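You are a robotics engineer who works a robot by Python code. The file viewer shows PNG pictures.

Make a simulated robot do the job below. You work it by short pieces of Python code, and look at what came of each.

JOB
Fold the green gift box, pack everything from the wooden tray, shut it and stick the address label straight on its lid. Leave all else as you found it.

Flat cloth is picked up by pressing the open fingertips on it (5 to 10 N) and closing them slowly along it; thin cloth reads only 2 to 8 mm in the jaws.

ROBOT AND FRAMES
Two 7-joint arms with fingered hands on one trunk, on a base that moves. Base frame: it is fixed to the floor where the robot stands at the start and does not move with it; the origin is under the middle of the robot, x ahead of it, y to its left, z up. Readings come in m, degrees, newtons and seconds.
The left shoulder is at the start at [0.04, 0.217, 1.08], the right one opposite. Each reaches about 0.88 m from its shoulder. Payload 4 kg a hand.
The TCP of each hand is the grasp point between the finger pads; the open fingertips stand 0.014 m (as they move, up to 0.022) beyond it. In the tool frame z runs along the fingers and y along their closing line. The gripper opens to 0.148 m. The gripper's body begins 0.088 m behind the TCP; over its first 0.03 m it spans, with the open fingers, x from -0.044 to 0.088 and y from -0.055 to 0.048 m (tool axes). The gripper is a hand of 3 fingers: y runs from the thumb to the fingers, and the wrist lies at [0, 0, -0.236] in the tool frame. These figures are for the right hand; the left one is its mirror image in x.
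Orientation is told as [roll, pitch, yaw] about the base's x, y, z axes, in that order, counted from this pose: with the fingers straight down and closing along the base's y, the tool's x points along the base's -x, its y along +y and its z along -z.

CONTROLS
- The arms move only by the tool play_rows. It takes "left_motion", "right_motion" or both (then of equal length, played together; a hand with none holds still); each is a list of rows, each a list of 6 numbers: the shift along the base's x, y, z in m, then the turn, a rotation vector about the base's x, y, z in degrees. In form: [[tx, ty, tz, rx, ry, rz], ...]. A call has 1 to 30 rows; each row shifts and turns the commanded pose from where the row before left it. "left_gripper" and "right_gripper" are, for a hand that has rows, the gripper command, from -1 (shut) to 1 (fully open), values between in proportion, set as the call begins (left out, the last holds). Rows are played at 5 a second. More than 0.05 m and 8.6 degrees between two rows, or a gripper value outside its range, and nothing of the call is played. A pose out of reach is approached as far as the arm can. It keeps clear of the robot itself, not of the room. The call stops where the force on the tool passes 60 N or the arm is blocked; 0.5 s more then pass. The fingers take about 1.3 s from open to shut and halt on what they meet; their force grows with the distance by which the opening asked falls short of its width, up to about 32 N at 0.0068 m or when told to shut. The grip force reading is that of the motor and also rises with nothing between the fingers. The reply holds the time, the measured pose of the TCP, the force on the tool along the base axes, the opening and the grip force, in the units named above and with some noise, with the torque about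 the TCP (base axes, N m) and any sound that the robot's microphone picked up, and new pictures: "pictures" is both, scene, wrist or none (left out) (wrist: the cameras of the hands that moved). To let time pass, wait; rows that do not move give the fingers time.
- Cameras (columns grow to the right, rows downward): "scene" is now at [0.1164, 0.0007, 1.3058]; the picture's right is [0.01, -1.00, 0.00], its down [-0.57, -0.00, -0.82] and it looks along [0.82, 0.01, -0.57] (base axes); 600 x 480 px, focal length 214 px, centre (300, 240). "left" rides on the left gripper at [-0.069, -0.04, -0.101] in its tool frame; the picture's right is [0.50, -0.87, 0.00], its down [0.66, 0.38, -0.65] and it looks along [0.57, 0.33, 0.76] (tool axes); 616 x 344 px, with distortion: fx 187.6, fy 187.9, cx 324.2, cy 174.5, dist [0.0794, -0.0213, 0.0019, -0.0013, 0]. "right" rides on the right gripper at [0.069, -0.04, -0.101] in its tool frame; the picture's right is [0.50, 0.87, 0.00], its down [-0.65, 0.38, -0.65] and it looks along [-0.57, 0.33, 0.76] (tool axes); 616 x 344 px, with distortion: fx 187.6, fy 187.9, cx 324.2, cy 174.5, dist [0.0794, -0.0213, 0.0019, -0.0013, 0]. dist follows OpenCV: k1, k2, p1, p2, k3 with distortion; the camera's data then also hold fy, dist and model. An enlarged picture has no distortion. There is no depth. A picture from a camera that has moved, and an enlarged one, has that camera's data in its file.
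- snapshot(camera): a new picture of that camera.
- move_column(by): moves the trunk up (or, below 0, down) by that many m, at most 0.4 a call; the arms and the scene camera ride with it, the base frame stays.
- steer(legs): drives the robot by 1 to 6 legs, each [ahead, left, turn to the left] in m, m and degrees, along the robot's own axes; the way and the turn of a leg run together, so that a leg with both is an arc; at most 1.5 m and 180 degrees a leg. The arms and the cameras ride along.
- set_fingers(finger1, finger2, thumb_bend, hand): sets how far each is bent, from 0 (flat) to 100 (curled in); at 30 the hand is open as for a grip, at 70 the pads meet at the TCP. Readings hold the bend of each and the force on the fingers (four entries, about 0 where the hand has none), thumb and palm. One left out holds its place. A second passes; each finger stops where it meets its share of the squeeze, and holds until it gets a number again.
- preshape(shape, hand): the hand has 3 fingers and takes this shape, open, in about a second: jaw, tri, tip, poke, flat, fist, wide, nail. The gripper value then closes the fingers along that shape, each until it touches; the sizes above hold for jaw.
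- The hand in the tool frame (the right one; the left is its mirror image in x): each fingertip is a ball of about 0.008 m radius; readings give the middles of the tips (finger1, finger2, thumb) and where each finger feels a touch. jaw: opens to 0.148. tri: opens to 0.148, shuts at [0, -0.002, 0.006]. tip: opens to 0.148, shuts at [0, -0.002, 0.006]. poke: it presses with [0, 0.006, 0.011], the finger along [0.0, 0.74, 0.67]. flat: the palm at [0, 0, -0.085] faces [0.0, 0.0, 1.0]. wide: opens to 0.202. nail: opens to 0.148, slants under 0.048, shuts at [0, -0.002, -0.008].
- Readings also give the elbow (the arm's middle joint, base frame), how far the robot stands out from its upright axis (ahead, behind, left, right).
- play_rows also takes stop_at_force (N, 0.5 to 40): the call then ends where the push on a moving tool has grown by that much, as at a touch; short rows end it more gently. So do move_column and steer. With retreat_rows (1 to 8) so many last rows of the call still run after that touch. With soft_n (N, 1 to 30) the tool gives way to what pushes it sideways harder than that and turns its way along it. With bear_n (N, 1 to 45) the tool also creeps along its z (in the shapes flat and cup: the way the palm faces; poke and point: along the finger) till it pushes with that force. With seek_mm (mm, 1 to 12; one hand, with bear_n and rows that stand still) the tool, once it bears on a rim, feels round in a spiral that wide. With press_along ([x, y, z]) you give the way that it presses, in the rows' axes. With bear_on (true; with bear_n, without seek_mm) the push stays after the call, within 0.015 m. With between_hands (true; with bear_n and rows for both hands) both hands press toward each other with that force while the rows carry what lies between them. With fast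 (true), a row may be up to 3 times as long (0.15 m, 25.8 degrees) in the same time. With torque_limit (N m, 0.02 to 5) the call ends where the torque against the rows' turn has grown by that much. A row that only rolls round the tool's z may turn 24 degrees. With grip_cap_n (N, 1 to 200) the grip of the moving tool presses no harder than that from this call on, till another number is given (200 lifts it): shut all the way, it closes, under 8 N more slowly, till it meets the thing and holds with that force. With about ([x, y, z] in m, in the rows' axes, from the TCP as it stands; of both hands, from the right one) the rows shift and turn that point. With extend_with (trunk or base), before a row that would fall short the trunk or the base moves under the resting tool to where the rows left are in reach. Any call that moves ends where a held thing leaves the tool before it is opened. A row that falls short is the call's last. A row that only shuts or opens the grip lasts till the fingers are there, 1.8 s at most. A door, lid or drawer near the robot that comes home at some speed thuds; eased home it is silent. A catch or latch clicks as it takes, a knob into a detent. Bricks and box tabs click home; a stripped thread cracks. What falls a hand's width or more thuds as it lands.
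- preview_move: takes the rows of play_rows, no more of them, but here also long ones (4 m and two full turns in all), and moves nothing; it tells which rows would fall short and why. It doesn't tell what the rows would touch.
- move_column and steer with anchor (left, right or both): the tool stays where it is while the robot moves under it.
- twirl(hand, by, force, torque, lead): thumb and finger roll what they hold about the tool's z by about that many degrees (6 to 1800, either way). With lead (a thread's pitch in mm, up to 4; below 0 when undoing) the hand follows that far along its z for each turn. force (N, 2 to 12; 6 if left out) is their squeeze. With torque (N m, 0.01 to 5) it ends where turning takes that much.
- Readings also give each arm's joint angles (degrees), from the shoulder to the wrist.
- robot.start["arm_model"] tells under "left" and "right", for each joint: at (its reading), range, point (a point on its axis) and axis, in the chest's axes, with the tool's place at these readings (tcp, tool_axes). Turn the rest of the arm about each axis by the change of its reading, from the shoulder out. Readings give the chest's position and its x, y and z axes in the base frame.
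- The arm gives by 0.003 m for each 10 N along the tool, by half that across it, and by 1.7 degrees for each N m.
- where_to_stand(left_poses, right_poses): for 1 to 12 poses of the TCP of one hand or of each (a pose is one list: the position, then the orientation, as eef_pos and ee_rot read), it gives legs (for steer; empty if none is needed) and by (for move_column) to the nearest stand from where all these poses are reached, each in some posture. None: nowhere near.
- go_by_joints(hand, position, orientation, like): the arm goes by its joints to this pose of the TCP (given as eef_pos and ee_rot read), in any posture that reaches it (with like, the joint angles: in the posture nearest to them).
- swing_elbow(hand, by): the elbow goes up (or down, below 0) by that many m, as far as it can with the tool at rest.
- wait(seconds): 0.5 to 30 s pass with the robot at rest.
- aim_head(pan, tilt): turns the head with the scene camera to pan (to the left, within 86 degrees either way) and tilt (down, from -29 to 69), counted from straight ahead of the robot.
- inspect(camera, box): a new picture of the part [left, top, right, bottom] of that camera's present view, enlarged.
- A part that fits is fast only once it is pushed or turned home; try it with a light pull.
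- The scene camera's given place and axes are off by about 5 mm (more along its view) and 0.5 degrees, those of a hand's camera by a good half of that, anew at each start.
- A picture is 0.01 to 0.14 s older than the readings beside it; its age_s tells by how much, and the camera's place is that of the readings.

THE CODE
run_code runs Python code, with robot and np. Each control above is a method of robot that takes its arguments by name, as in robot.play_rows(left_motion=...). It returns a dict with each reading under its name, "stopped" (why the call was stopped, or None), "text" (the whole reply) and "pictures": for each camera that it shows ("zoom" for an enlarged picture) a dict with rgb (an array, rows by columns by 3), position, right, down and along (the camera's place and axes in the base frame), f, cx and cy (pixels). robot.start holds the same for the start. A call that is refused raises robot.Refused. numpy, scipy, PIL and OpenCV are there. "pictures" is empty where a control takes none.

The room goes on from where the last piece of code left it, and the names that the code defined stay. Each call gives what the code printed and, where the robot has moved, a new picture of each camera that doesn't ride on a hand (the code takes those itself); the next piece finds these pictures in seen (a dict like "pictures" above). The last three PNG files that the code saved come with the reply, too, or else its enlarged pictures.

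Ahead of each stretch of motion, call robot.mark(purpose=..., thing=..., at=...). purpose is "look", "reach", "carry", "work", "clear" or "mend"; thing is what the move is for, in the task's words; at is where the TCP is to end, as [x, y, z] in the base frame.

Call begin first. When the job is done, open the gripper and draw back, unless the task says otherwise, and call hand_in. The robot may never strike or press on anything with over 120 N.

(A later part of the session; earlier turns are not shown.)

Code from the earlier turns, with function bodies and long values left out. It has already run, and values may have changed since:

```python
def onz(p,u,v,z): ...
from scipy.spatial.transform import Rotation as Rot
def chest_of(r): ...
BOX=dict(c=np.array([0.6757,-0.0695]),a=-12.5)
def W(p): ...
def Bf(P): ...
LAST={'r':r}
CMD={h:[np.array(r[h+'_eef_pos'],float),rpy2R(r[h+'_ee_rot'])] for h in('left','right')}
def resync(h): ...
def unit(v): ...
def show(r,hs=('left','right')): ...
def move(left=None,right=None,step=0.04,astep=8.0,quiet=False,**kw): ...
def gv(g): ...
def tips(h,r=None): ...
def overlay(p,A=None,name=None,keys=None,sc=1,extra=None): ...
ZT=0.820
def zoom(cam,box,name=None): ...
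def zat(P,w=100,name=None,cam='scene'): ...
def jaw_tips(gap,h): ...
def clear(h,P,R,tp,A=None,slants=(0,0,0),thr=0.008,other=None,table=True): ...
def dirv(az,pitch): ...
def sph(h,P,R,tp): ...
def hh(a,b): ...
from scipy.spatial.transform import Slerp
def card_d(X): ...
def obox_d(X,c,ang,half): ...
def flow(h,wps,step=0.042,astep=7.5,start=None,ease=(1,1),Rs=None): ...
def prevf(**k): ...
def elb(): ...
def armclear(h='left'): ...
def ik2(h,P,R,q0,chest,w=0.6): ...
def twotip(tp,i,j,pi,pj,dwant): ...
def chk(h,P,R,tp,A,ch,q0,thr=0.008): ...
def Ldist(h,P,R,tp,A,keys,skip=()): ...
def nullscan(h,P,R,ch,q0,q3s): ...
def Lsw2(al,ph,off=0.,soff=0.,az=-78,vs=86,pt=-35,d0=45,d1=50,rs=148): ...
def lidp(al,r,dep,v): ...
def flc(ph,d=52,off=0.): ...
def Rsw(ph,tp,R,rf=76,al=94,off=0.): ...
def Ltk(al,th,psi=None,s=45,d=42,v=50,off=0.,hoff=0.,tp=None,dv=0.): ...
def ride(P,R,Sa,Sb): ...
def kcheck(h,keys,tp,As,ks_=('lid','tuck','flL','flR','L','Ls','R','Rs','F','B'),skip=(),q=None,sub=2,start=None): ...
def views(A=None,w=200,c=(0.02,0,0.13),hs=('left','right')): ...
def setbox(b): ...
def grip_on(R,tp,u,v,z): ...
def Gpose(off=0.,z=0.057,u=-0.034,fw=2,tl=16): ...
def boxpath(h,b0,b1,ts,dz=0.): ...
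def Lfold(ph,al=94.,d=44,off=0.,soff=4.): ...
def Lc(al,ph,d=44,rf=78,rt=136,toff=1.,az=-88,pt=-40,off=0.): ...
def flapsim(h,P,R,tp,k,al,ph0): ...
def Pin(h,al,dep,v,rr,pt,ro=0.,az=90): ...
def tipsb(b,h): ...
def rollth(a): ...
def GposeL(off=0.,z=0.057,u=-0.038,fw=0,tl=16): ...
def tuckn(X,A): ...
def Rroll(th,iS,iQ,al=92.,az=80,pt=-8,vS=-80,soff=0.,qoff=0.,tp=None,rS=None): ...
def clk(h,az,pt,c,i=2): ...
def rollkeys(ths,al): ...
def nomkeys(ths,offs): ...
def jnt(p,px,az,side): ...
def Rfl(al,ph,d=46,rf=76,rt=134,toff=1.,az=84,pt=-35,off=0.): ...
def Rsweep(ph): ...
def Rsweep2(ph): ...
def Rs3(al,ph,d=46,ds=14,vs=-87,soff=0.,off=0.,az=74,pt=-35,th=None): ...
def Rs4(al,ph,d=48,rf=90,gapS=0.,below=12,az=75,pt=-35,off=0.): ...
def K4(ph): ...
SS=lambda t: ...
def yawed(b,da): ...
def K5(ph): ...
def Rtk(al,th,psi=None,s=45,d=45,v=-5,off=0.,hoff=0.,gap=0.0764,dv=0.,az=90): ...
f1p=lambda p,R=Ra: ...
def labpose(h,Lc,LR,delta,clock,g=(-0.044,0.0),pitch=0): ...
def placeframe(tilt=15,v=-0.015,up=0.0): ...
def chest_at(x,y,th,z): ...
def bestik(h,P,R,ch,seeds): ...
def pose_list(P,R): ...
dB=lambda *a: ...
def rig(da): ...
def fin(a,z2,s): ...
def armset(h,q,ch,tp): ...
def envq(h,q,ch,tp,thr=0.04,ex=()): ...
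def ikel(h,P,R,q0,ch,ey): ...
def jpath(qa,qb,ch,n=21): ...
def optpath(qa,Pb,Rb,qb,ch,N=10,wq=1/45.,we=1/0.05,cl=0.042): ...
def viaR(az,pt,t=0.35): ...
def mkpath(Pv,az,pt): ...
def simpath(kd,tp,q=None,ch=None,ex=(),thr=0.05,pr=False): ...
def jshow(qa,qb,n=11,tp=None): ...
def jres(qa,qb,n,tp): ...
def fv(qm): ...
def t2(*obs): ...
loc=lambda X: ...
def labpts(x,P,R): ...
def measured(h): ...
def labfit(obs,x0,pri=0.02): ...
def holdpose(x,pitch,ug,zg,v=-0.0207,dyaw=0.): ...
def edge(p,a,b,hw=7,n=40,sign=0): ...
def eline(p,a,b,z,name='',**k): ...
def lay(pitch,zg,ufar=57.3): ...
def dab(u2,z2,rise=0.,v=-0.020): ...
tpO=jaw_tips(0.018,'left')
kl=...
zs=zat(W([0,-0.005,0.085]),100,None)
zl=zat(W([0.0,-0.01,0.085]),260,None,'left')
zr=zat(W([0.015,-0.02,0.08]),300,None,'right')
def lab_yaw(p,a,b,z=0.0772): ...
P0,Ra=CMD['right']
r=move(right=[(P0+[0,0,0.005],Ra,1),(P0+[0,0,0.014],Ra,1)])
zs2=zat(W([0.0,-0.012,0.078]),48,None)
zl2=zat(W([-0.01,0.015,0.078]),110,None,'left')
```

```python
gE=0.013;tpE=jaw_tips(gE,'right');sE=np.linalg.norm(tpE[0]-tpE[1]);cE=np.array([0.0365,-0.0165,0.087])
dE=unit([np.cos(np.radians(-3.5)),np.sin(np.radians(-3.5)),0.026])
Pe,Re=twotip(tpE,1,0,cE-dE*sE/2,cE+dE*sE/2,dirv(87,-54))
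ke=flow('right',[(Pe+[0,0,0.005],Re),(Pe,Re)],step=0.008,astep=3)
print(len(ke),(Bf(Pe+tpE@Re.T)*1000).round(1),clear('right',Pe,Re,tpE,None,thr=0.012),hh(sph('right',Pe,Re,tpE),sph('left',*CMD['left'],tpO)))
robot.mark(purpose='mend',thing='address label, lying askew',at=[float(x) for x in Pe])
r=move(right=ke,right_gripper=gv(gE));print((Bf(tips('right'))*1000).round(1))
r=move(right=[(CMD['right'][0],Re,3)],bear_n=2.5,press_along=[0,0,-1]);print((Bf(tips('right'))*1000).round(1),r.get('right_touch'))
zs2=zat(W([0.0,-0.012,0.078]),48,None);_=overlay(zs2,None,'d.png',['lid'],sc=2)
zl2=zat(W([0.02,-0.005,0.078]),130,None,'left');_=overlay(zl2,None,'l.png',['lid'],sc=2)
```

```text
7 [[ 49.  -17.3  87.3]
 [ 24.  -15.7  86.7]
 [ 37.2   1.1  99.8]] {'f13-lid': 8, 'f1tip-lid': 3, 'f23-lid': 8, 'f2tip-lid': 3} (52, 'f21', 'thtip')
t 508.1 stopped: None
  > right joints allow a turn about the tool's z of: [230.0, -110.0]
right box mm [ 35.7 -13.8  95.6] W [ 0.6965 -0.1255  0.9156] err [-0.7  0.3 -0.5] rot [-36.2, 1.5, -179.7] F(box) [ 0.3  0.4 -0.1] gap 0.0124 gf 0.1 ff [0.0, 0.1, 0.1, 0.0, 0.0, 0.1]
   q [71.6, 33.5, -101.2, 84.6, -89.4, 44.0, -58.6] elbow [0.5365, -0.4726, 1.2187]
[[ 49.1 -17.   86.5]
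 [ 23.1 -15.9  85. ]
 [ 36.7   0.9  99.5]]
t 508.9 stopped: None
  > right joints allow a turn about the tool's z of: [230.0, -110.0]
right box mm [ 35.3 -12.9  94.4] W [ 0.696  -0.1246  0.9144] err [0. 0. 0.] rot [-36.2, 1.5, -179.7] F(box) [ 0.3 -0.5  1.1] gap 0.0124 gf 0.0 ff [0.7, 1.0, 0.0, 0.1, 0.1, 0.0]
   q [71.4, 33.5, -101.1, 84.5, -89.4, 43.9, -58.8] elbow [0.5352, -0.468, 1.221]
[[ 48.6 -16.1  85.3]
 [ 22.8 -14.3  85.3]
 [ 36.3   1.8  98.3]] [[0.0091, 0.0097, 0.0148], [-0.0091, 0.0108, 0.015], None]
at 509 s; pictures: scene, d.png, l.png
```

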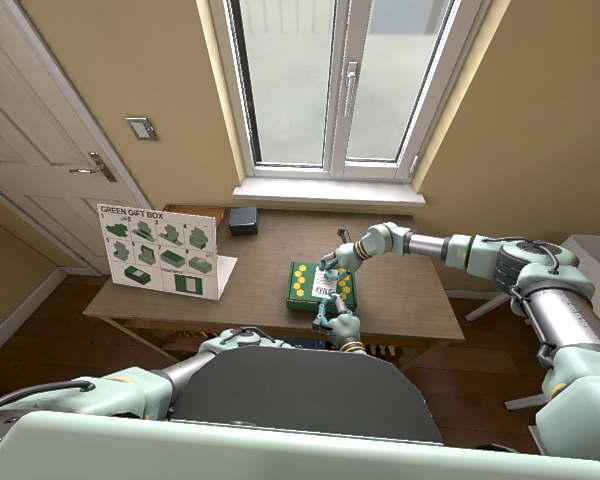

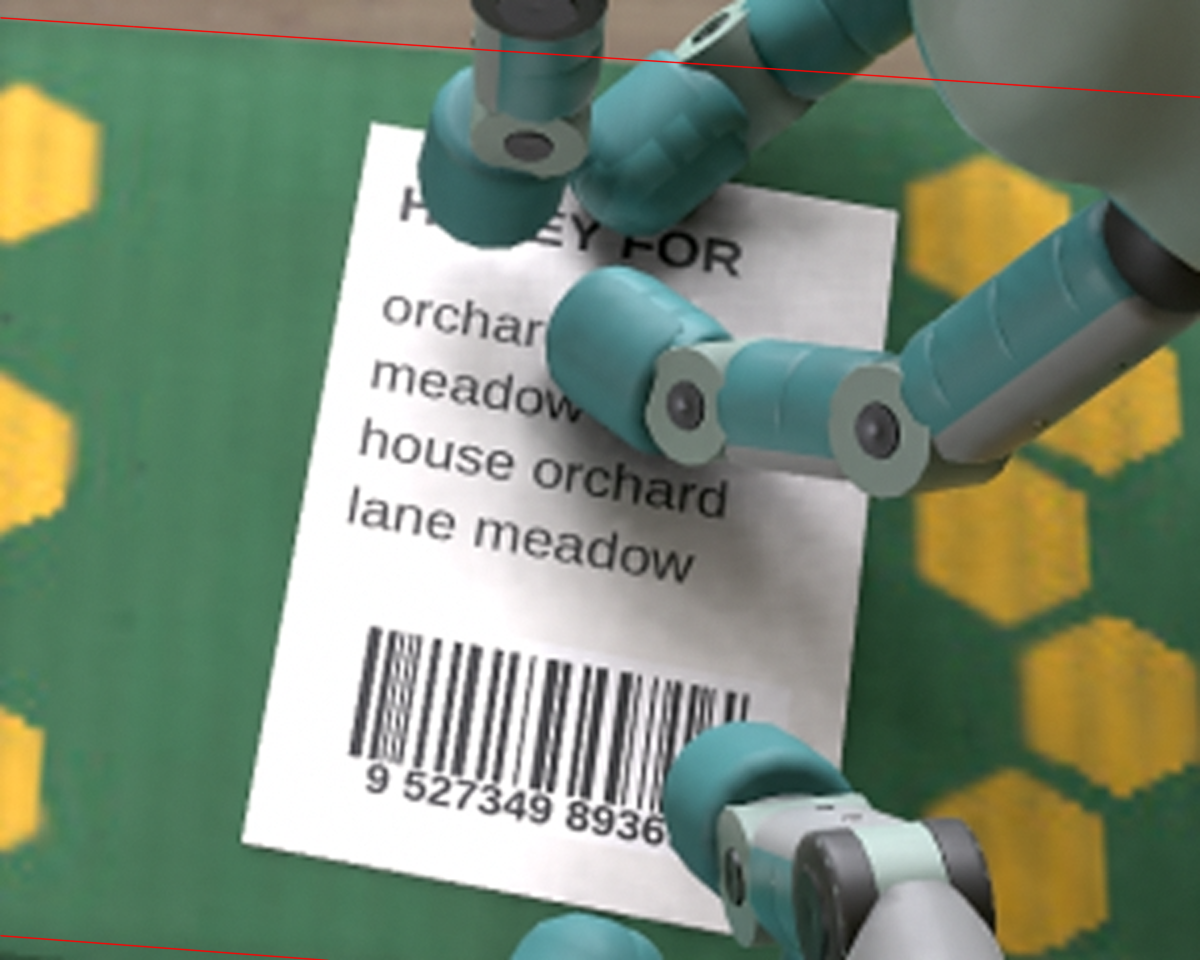

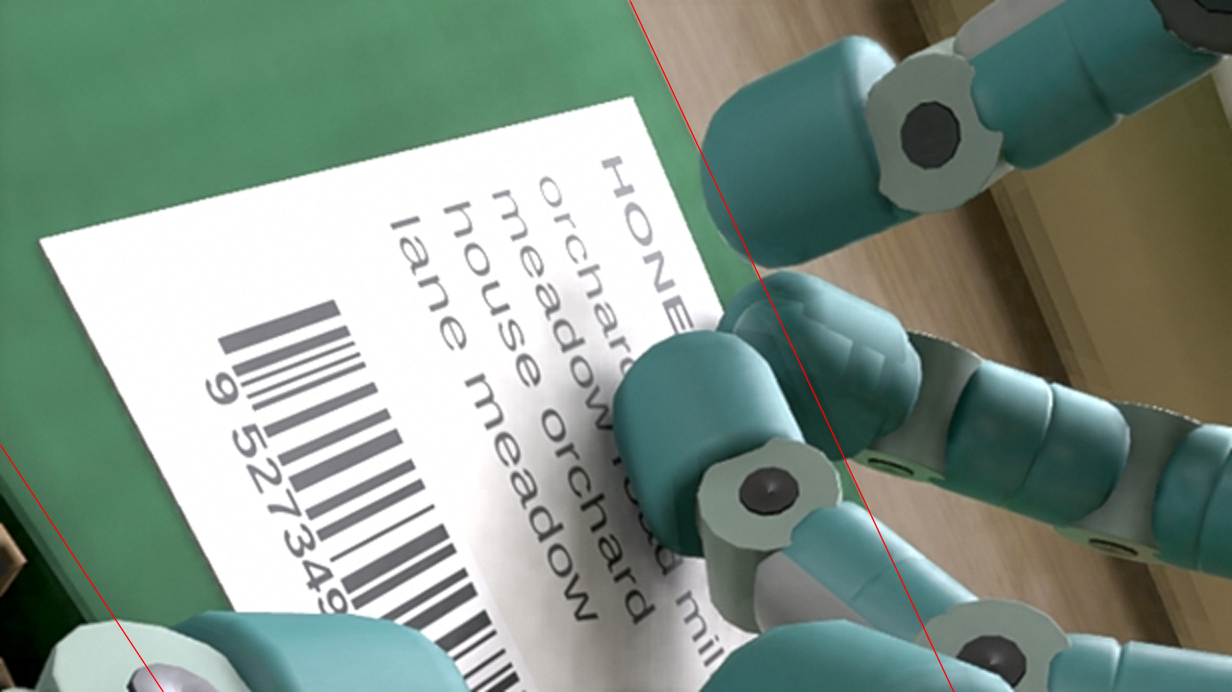

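```python
def twist(deg,n=4,bn=2.5,shift=(0,0,0)):
    T=tips('right');c=(T[0]+T[1])/2;P0=np.array(LAST['r']['right_eef_pos'])
    rows=[[float(x)/n for x in dB(*shift)]+[0,0,deg/n]]*n
    r=robot.play_rows(right_motion=rows,about=[float(x) for x in c-P0],bear_n=bn,press_along=[0,0,-1]);LAST['r']=r;resync('right');show(r,['right']);print((Bf(tips('right'))*1000).round(1),r['right_ft_torque']);return r
robot.mark(purpose='mend',thing='address label, turned square',at=[float(x) for x in CMD['right'][0]])
r=twist(7)
zs2=zat(W([0.0,-0.012,0.078]),48,None);_=overlay(zs2,None,'d.png',['lid'],sc=2)
zl2=zat(W([0.02,-0.005,0.078]),130,None,'left');_=overlay(zl2,None,'l.png',['lid'],sc=2)
```

```text
t 510.4 stopped: None
  > right joints allow a turn about the tool's z of: [280.0, -90.0]
right box mm [ 34.7 -14.2  94. ] W [ 0.6955 -0.1259  0.914 ] err [0. 0. 0.] rot [-36.1, 1.6, -172.7] F(box) [-0.3  0.5  2.3] gap 0.0137 gf 0.0 ff [1.1, 1.5, 0.0, 0.0, 0.1, 0.0]
   q [71.0, 31.8, -99.6, 79.6, -84.2, 50.3, -73.7] elbow [0.5388, -0.4627, 1.217]
[[ 46.4 -15.7  85.6]
 [ 22.9 -18.1  85.4]
 [ 33.9   0.6  97.8]] [0.01, 0.04, 0.02]
at 510 s; pictures: scene, d.png, l.png
```

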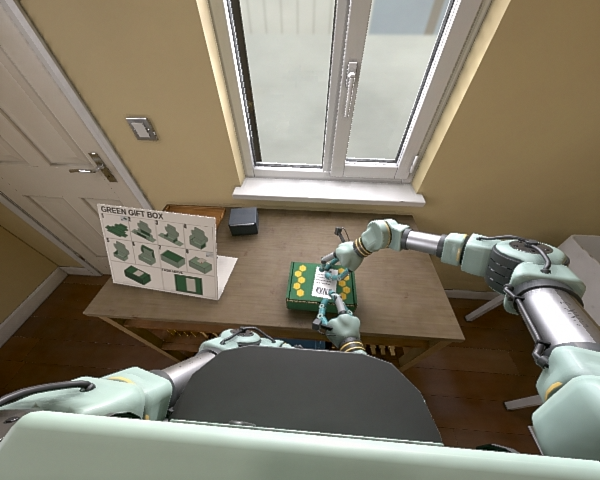

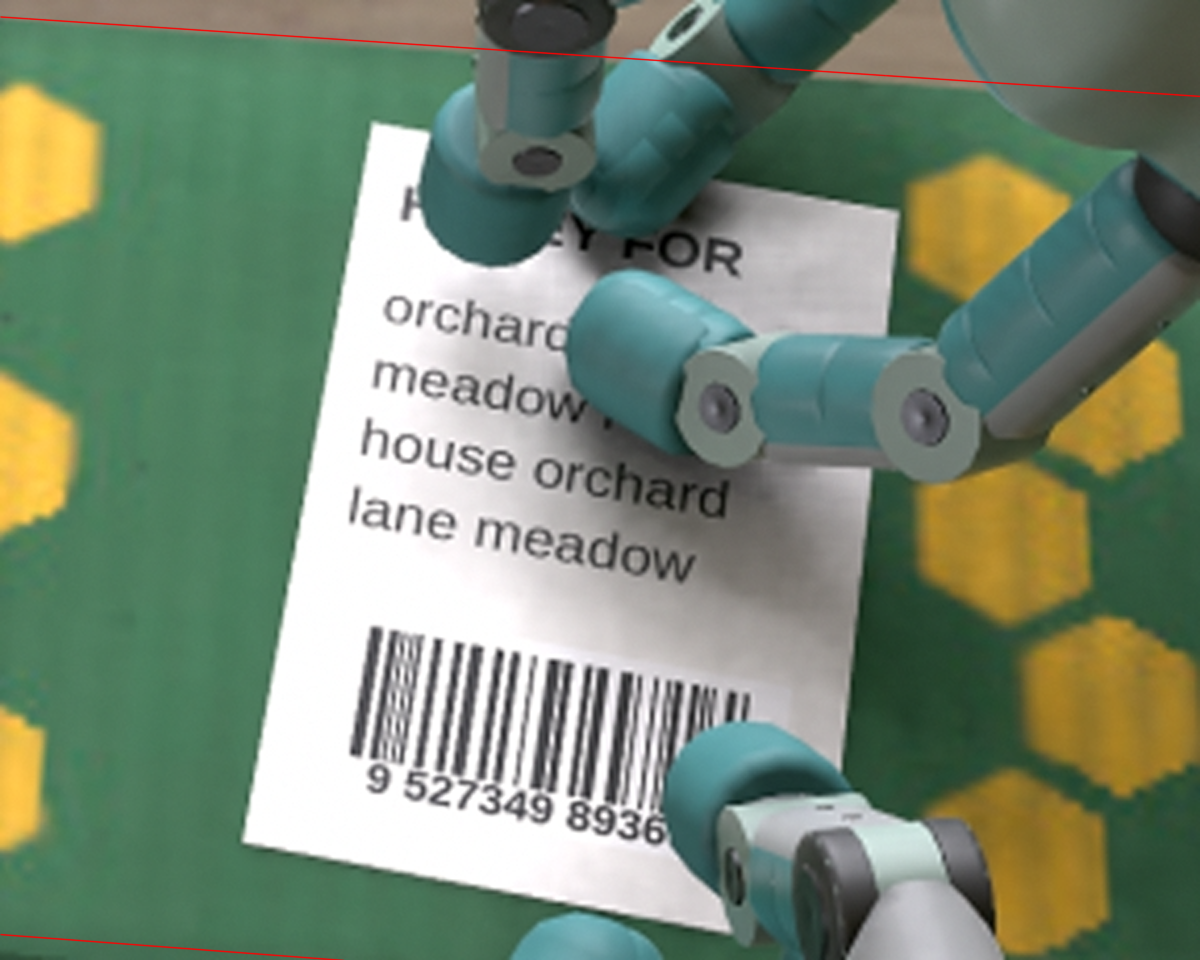

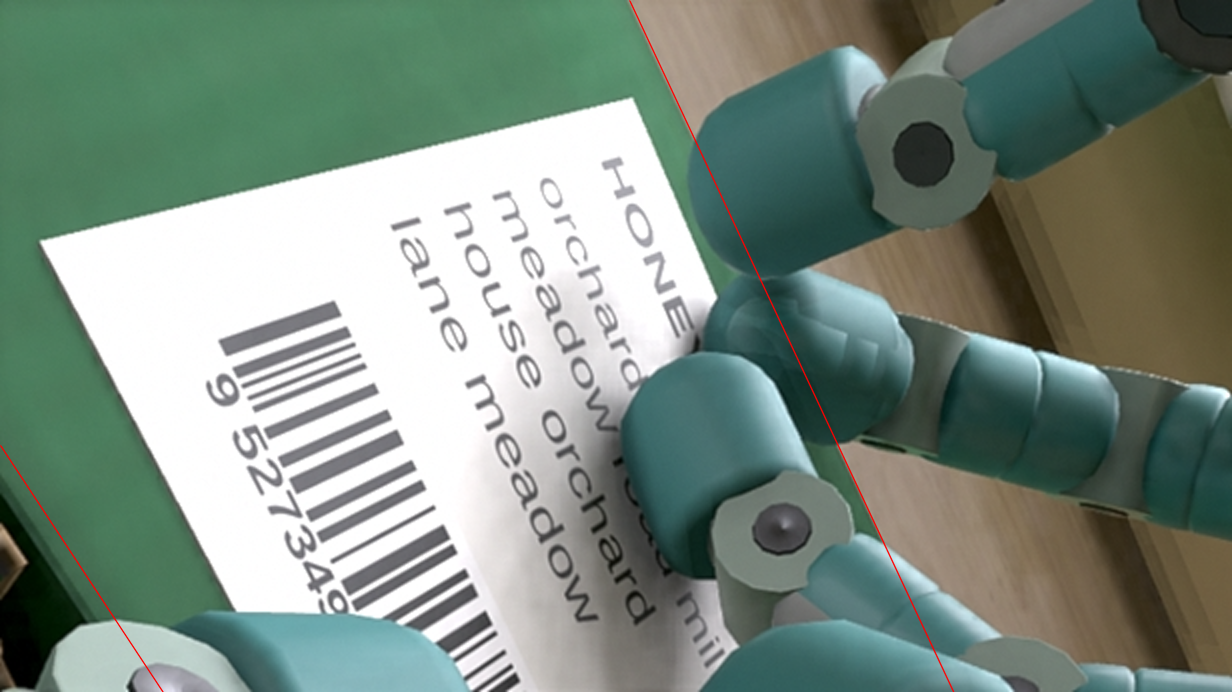

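```python
zs=zat(W([0,0.02,0.078]),90,None);_=overlay(zs,None,'d.png',['base'],sc=2)
zl3=zat(W([-0.056,0.02,0.075]),45,None,'left');_=overlay(zl3,None,'l.png',['base'],sc=2)
zr3=zat(tips('right')[2],70,None,'right');_=overlay(zr3,None,'r.png',['base'],sc=2)
```

```text
at 510 s; pictures: d.png, l.png, r.png
```

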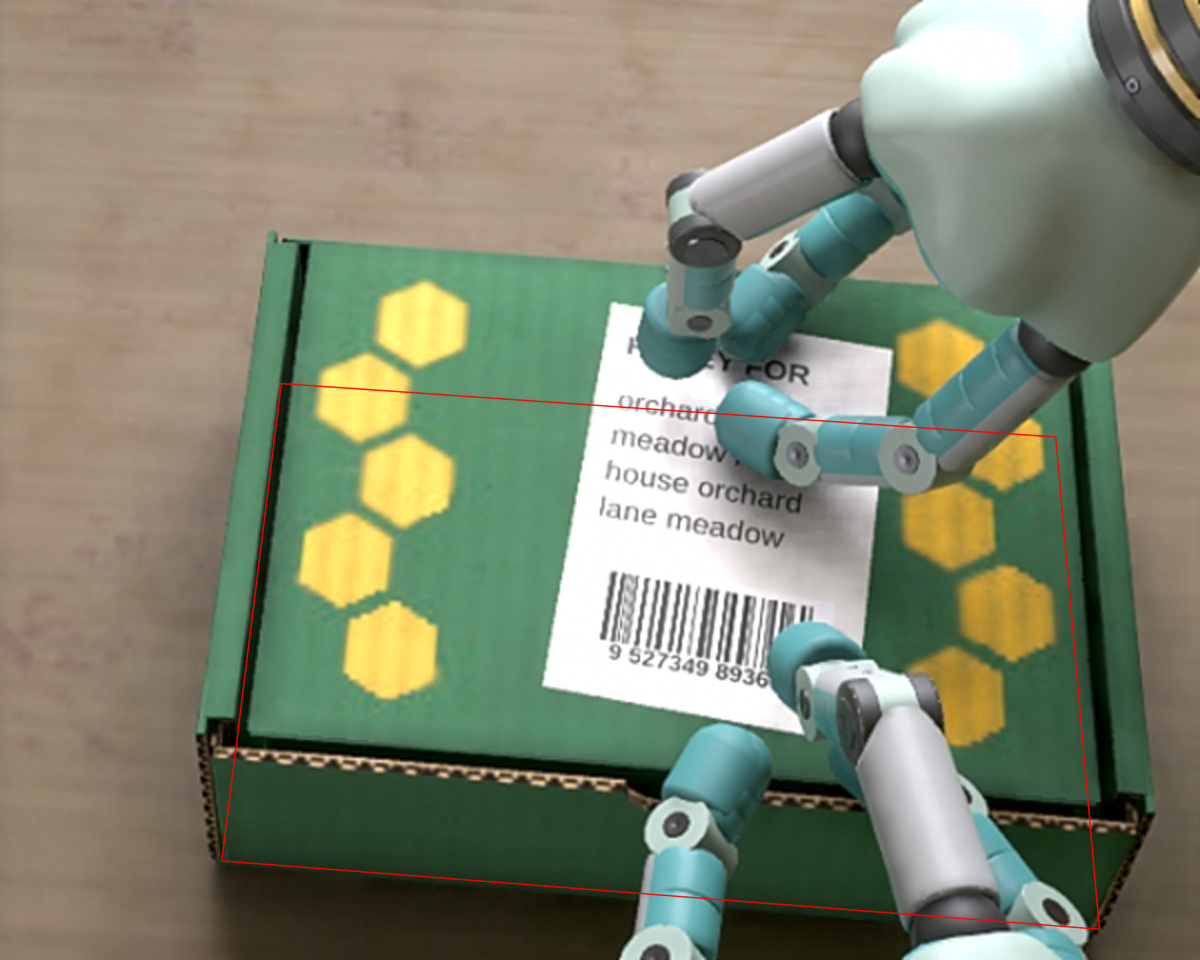

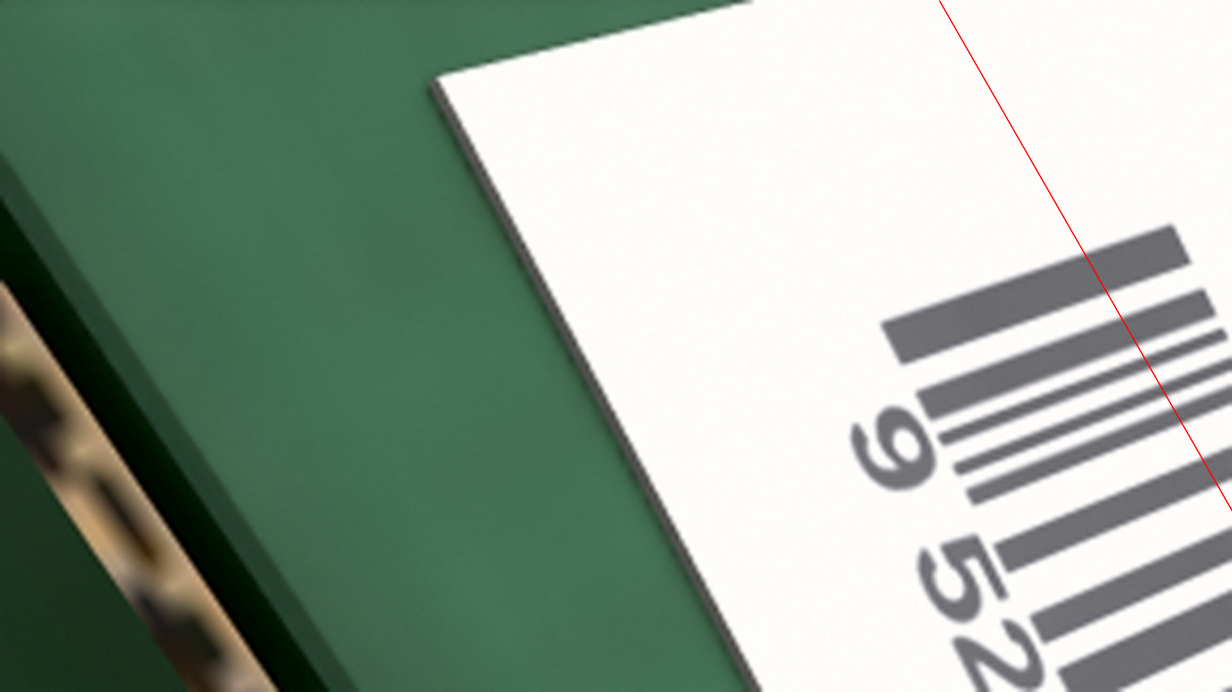

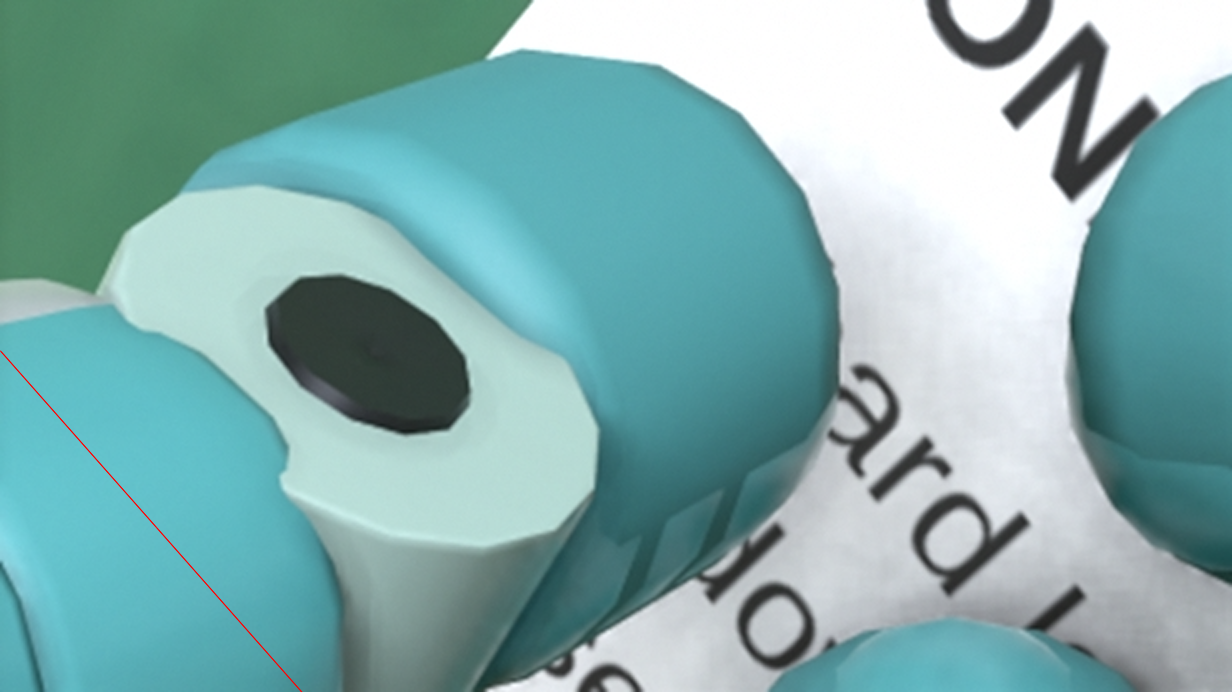

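```python
c1,a1=eline(zs,(609,315),(546,675),0.0755,'label left');c2,a2=eline(zs,(320,241),(670,265),0.077,'lid back');c3,a3=eline(zs,(550,686),(790,730),0.0745,'label near');c4,a4=eline(zs,(260,738),(620,767),0.0735,'lid front')
Pl,Rl=CMD['left'];ql=np.array(LAST['r']['left_joint angles']);chN=chest_of(LAST['r'])
Rle=clk('left',6,-16,0);Ple=np.array([0.63,0.085,1.045])
kl=flow('left',[(Pl+[-0.004,0.008,0.03],Rl),(np.array([0.592,-0.05,1.01]),Slerp([0,1],Rot.from_matrix([Rl,Rle]))(0.5).as_matrix()),(Ple,Rle)],step=0.036)
print(simpath(kl,tpO,ex=('label',)),envq('left',ik2('left',Ple,Rle,ql,chN)[0],chN,jaw_tips(0.12,'left'),thr=0.1)[2]);prevf(left=kl)
P0,Ra=CMD['right'];T=Bf(tips('right'));cm=(T[0]+T[1])/2
D1=dB(*(np.array([-0.001,-0.012,cm[2]-0.001])-cm));D2=dB(-0.038,0.0045,-0.001)
def hop(P,D,R,h=0.008,end=0.002): return [(P+[0,0,0.006],R,1),(P+D*0.25+[0,0,h+0.002],R,1),(P+D*0.6+[0,0,h+0.002],R,1),(P+D*0.92+[0,0,h],R,1),(P+D+[0,0,end+0.002],R,1),(P+D+[0,0,end],R,1)]
kr=hop(P0,D1,Ra)
print(len(kl),[hh(sph('left',*kl[min(i,len(kl)-1)][:2],tpO),sph('right',*kr[min(i,5)][:2],tpE))[0] for i in range(8)])
```

```text
label left mid [-0.7 27. ] angle -6.81 rms 0.08
lid back mid [72.  52.2] angle -0.52 rms 0.06
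label near mid [-59.2   2.3] angle -6.95 rms 0.06
lid front mid [-74.   57.3] angle -0.44 rms 0.08
(array([  37.541 ,   36.4136,  -81.1897,  133.639 ,    9.2758, -120.1602,
        -57.1521]), 0, {'f2tip-box': 29}) {}
every row is in reach
10 [60, 56, 60, 52, 66, 90, 109, 130]
at 510 s; pictures: scene
```

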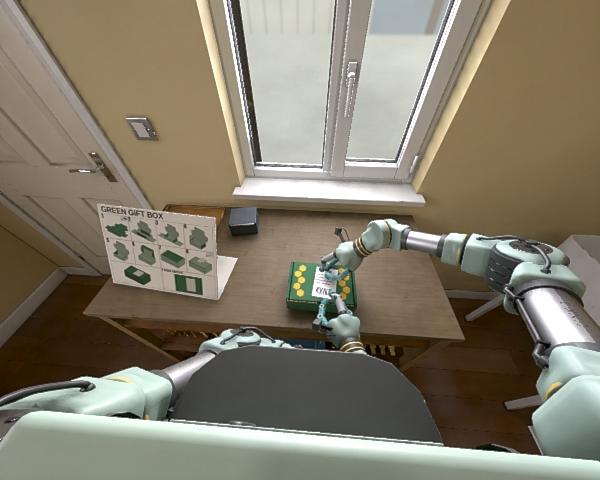

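```python
robot.mark(purpose='work',thing='address label, middle (left hand draws back)',at=[float(x) for x in kr[-1][0]])
r=move(left=kl,right=kr);armclear()
r=move(right=[(CMD['right'][0],Ra,7)],bear_n=10,press_along=[0,0,-1]);print((Bf(tips('right'))*1000).round(1))
zs2=zat(W([0.0,-0.012,0.078]),60,None);_=overlay(zs2,None,'d.png',['lid'],sc=2)
zr=zat(W([-0.02,-0.012,0.076]),300,None,'right');_=overlay(zr,None,'r.png',['lid'],sc=2)
```

```text
t 513.7 stopped: None
  > left joints allow a turn about the tool's z of: [210.0, -240.0]
  > right joints allow a turn about the tool's z of: [280.0, -100.0]
left box mm [-16.5 202.1 223.1] W [0.629  0.0861 1.0431] err [-1.   1.1 -1.9] rot [-74.0, 0.0, 100.1] F(box) [-0.7  0.5  0.2] gap 0.0183 gf 0.0 ff [0.0, 0.0, 0.0, 0.0, 0.0, 0.0]
   q [43.1, 36.6, -88.4, 134.4, 13.7, -126.2, -49.0] elbow [0.3791, 0.3242, 1.1003]
right box mm [-1.2 -9.8 92. ] W [ 0.6594 -0.1241  0.912 ] err [-0.2 -0.5 -3. ] rot [-36.1, 1.6, -172.7] F(box) [-0.9  0.4 -0.2] gap 0.0121 gf 0.0 ff [0.3, 0.2, 0.0, 0.0, 0.0, 0.0]
   q [71.2, 35.0, -102.0, 89.7, -90.0, 45.5, -63.1] elbow [0.5335, -0.4793, 1.2203]
elbow [0.3791, 0.3242, 1.1003] arm-card 229
t 515.3 stopped: None
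  > right joints allow a turn about the tool's z of: [240.0, -100.0]
right box mm [-0.9 -9.4 89.9] W [ 0.6597 -0.1237  0.9099] err [0. 0. 0.] rot [-36.3, 1.8, -172.7] F(box) [-1.5 -1.  12.1] gap 0.0137 gf 0.1 ff [6.1, 5.5, 0.1, 0.0, 0.0, 0.0]
   q [70.7, 34.7, -101.7, 88.8, -89.5, 45.3, -64.1] elbow [0.5328, -0.4778, 1.2142]
[[ 12.4 -10.   83.2]
 [-12.2 -11.6  82.8]
 [ -1.7   5.3  93.8]]
at 515 s; pictures: scene, d.png, r.png
```

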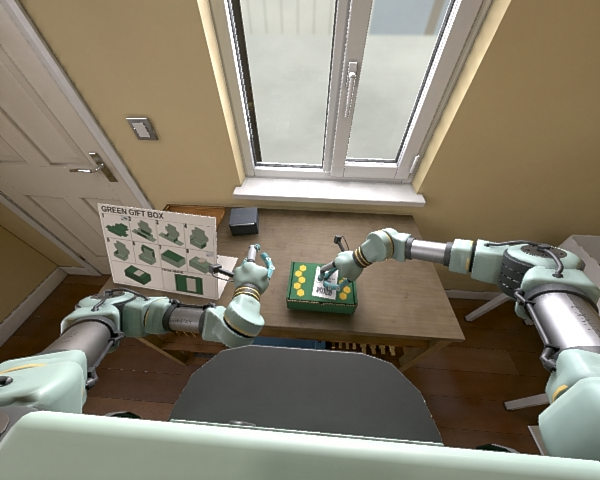

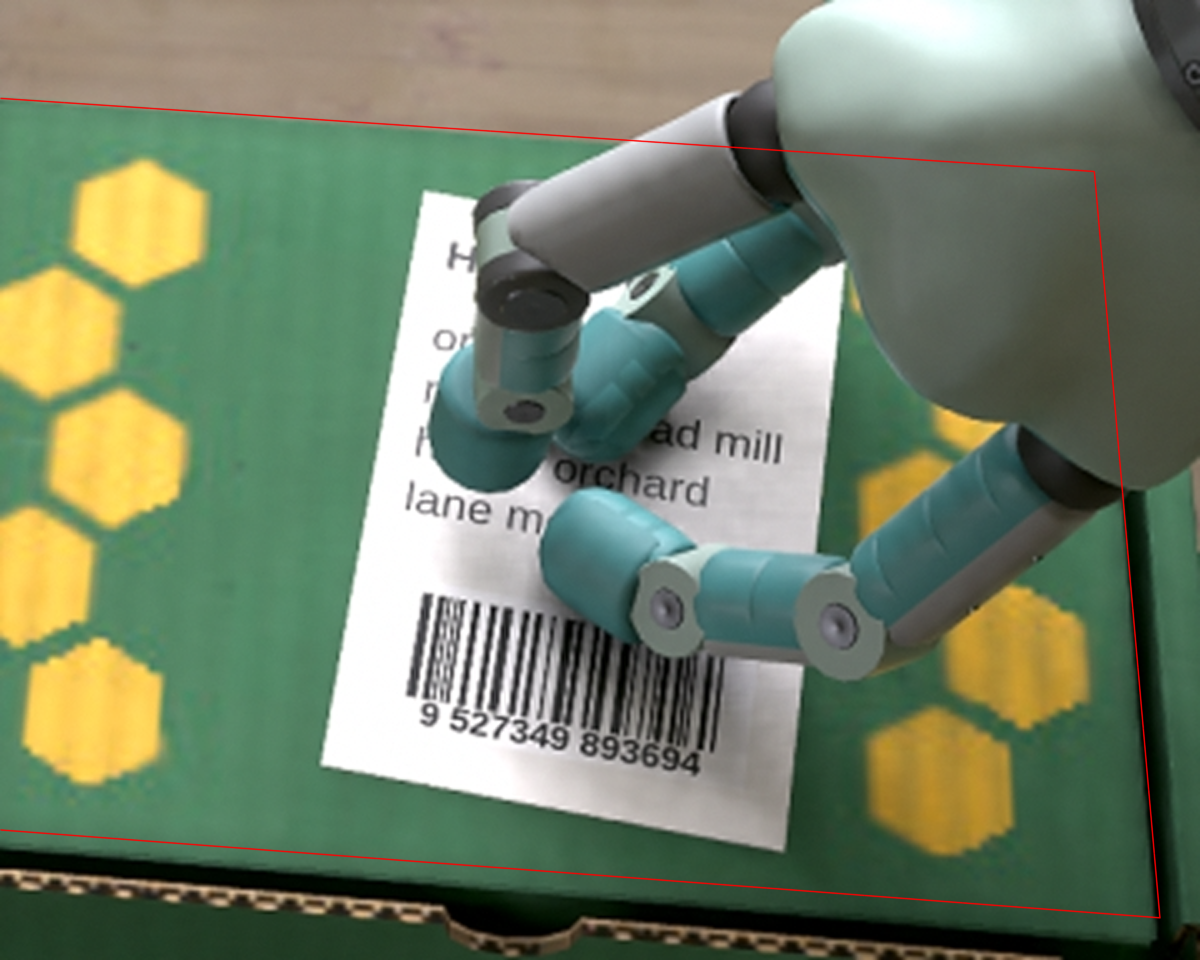

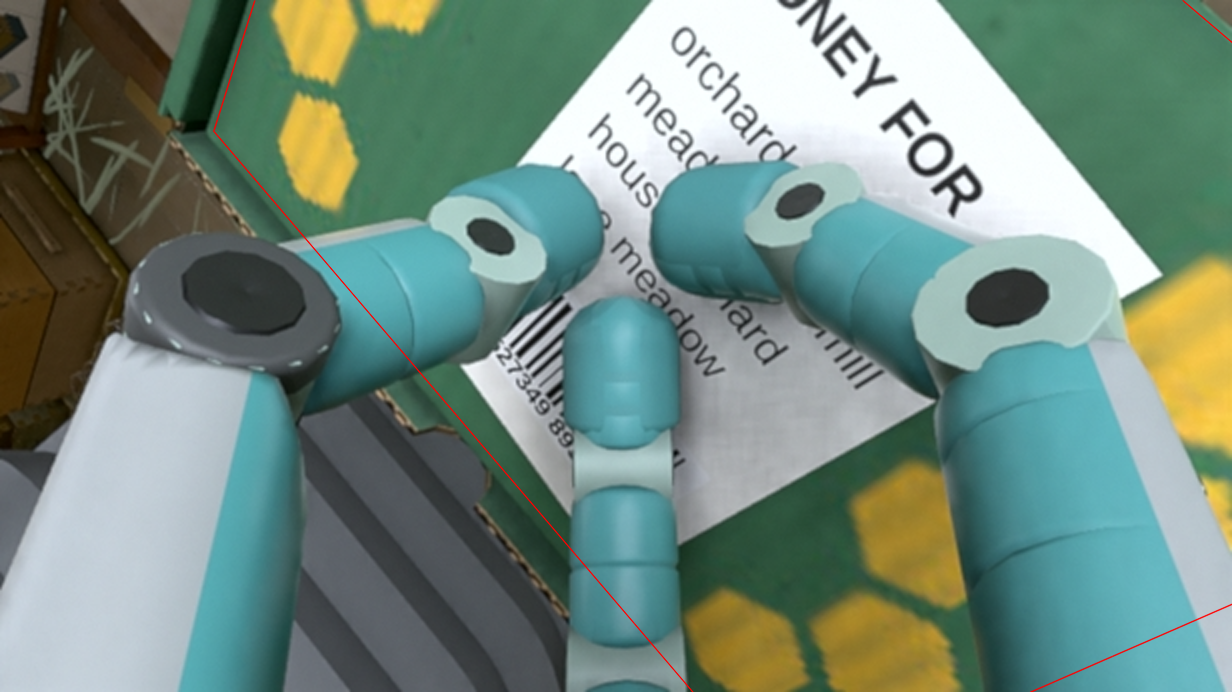

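```python
P0,Ra=CMD['right'];kr=hop(P0,dB(-0.038,0.003,0.0),Ra,h=0.010,end=0.005)
robot.mark(purpose='work',thing='address label, barcode end',at=[float(x) for x in kr[-1][0]])
r=move(right=kr)
r=move(right=[(CMD['right'][0],Ra,8)],bear_n=10,press_along=[0,0,-1]);print((Bf(tips('right'))*1000).round(1))
zs2=zat(W([0.0,-0.012,0.078]),60,None);_=overlay(zs2,None,'d.png',['lid'],sc=2)
```

```text
t 517.1 stopped: None
  > right joints allow a turn about the tool's z of: [230.0, -120.0]
right box mm [-37.6  -6.4  89.9] W [ 0.6228 -0.1233  0.9099] err [ 1.2  0.1 -5. ] rot [-36.0, 1.6, -172.5] F(box) [0.8 0.  2.6] gap 0.0134 gf 0.2 ff [0.2, 1.7, 0.0, 0.0, 0.0, 0.1]
   q [71.0, 37.4, -104.3, 98.4, -97.8, 41.7, -52.0] elbow [0.5246, -0.4932, 1.2203]
t 519.1 stopped: None
  > right joints allow a turn about the tool's z of: [230.0, -120.0]
right box mm [-37.7  -6.   89.6] W [ 0.6227 -0.1229  0.9096] err [0. 0. 0.] rot [-36.2, 1.7, -172.6] F(box) [-1.2 -2.2 12. ] gap 0.0133 gf 0.0 ff [5.2, 7.0, 0.0, 0.0, 0.0, 0.0]
   q [70.8, 37.3, -104.1, 97.9, -97.2, 41.7, -52.9] elbow [0.5285, -0.4939, 1.2186]
[[-25.5  -7.2  82.2]
 [-51.4  -7.7  80.8]
 [-38.6   8.8  93.5]]
at 519 s; pictures: scene, d.png
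```

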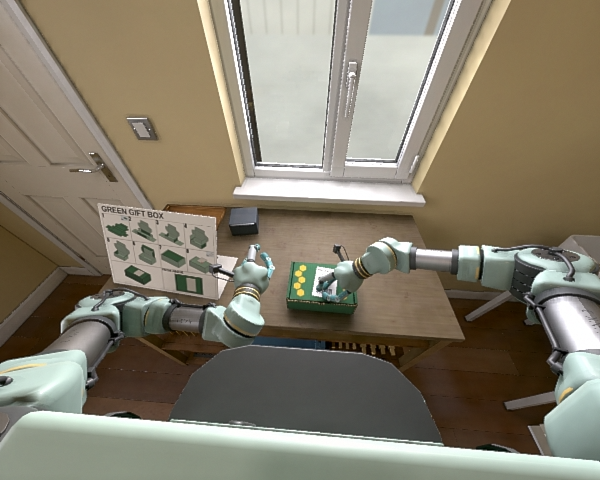

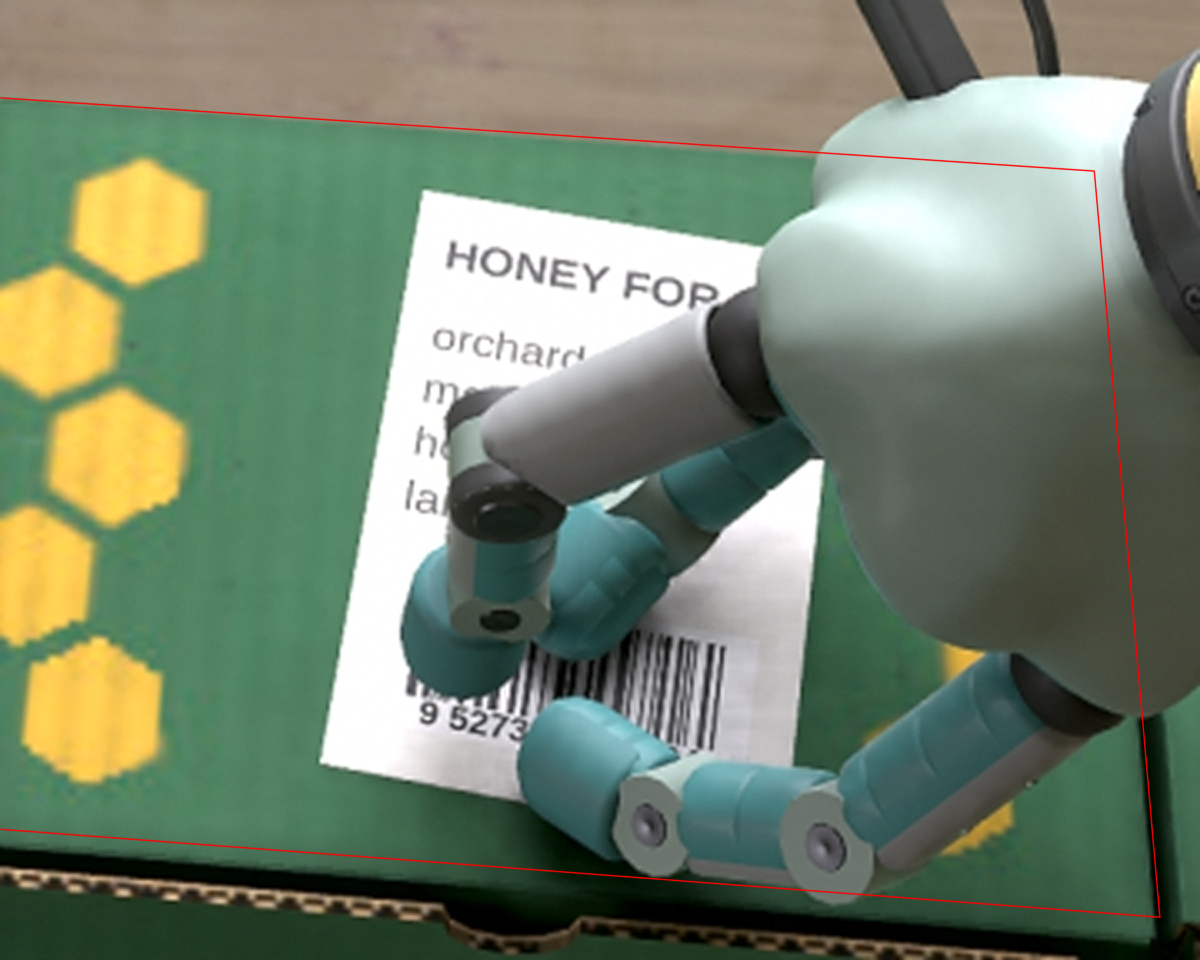

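```python
P0,Ra=CMD['right'];Pend=W([-0.045,-0.19,0.225])
kr=flow('right',[(P0+[0,0,0.022],Ra),(P0+dB(-0.002,-0.04,0.065),Ra),(Pend,Ra)],step=0.03)
q=kcheck('right',kr,jaw_tips(0.02,'right'),{});prevf(right=kr)
robot.mark(purpose='clear',thing='shut and labelled gift box',at=[float(x) for x in Pend])
r=move(right=kr[:2],quiet=True);print(r['stopped'])
Pl,Rl=CMD['left']
r=move(right=kr[2:],left=[(Pl,Rl,1)],right_gripper=1,left_gripper=1)
zs=zat(W([0,0.0,0.06]),110,'d.png')
zw=zoom('scene',[70,150,470,400],'w.png')
```

```text
0 [-38, -6, 103] 10.8 f2tip lid card  [72, 37, -104, 98, -97, 43, -53] 0
1 [-38, -10, 124] 31.4 f2tip lid card  [74, 39, -104, 101, -96, 44, -52] 0
2 [-39, -34, 146] 53.0 f2tip lid card  [76, 43, -103, 103, -94, 47, -55] 0
3 [-40, -57, 163] 70.4 f2tip lid card  [78, 47, -102, 105, -92, 49, -58] 0
4 [-41, -81, 179] 85.2 f2tip Rs card  [80, 50, -102, 106, -89, 52, -62] 0
5 [-42, -106, 194] 97.2 f2tip Rs card  [81, 54, -101, 107, -87, 55, -67] 0
6 [-43, -133, 207] 112.4 f2tip Rs card  [83, 57, -101, 107, -85, 58, -72] 0
7 [-44, -161, 217] 130.6 f2tip Rs card  [84, 61, -100, 106, -83, 61, -78] 0
8 [-45, -181, 223] 143.7 f2tip Rs card  [84, 63, -100, 105, -81, 64, -82] 0
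9 [-45, -190, 225] 150.0 f1tip Rs card  [85, 64, -100, 104, -81, 65, -84] 0
every row is in reach
None
t 523.2 stopped: None
  > left joints allow a turn about the tool's z of: [210.0, -240.0]
  > right joints allow a turn about the tool's z of: [270.0, -90.0]
left box mm [-16.  199.  223.5] W [0.6297 0.0831 1.0435] err [-0.3 -1.9 -1.5] rot [-74.1, -0.1, 100.1] F(box) [ 0.4 -0.5 -0.1] gap 0.1461 gf 0.2 ff [0.1, 0.0, 0.1, 0.2, 0.0, 0.1]
   q [43.1, 36.6, -88.8, 133.9, 13.2, -125.8, -48.8] elbow [0.3808, 0.3238, 1.1021]
right box mm [ -46.2 -190.7  218.5] W [ 0.6275 -0.3078  1.0385] err [-1.1 -0.8 -6.5] rot [-36.1, 1.7, -172.6] F(box) [ 0.2 -0.8  0. ] gap 0.1475 gf 0.0 ff [0.1, 0.1, 0.0, 0.1, 0.0, 0.0]
   q [83.5, 64.3, -99.6, 104.9, -81.6, 64.2, -83.2] elbow [0.4285, -0.617, 1.3035]
at 523 s; pictures: scene, d.png, w.png
```

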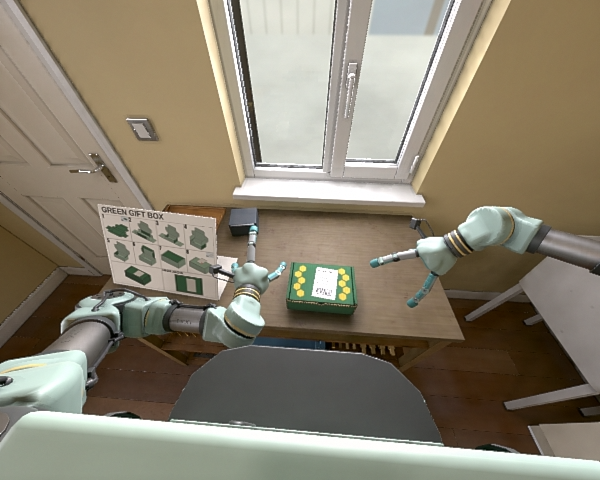

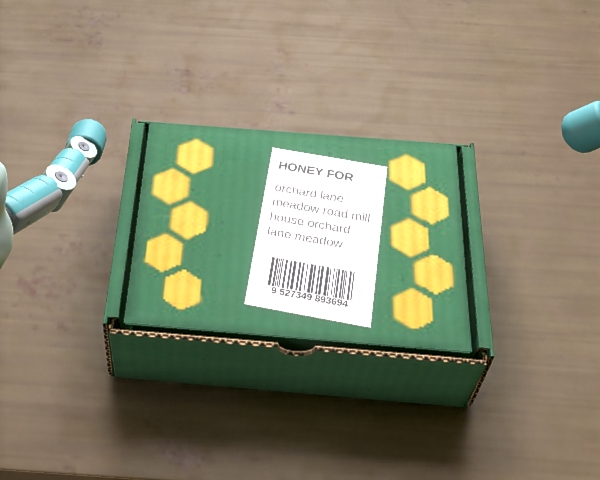

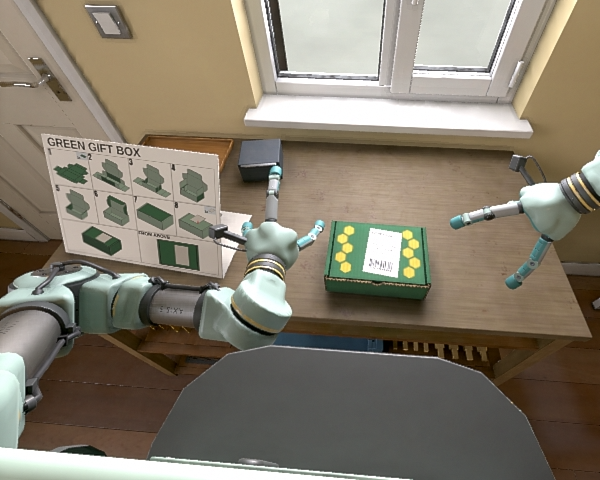

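```python
za=zat(W([0,0.0,0.06]),90,None)
r=robot.wait(seconds=3);LAST['r']=r
zs=zat(W([0,0.0,0.06]),90,None);_=overlay(zs,None,'d.png',['lid'],sc=2)
pr=zat(W([0,0,0.06]),200,None,'right');_=overlay(pr,None,'r.png',['lid'],sc=2)
pl_=zat(W([0,0,0.06]),260,None,'left');_=overlay(pl_,None,'l.png',['lid'],sc=2)
print(np.abs(za['rgb'].astype(float)-zs['rgb']).mean())
for h in ('left','right'):
    n,C,rad=sph(h,*measured(h),np.array(r[h+'_fingertips']));print(h,'to box',round((obox_d(C,[*BOX['c'],0.858],BOX['a'],[0.082,0.116,0.039])-rad).min()*1000),'to card',round((card_d(C)-rad).min()*1000))
```

```text
1.4061759259259259
left to box 97 to card 97
right to box 144 to card 482
at 526 s; pictures: scene, d.png, r.png, l.png
```

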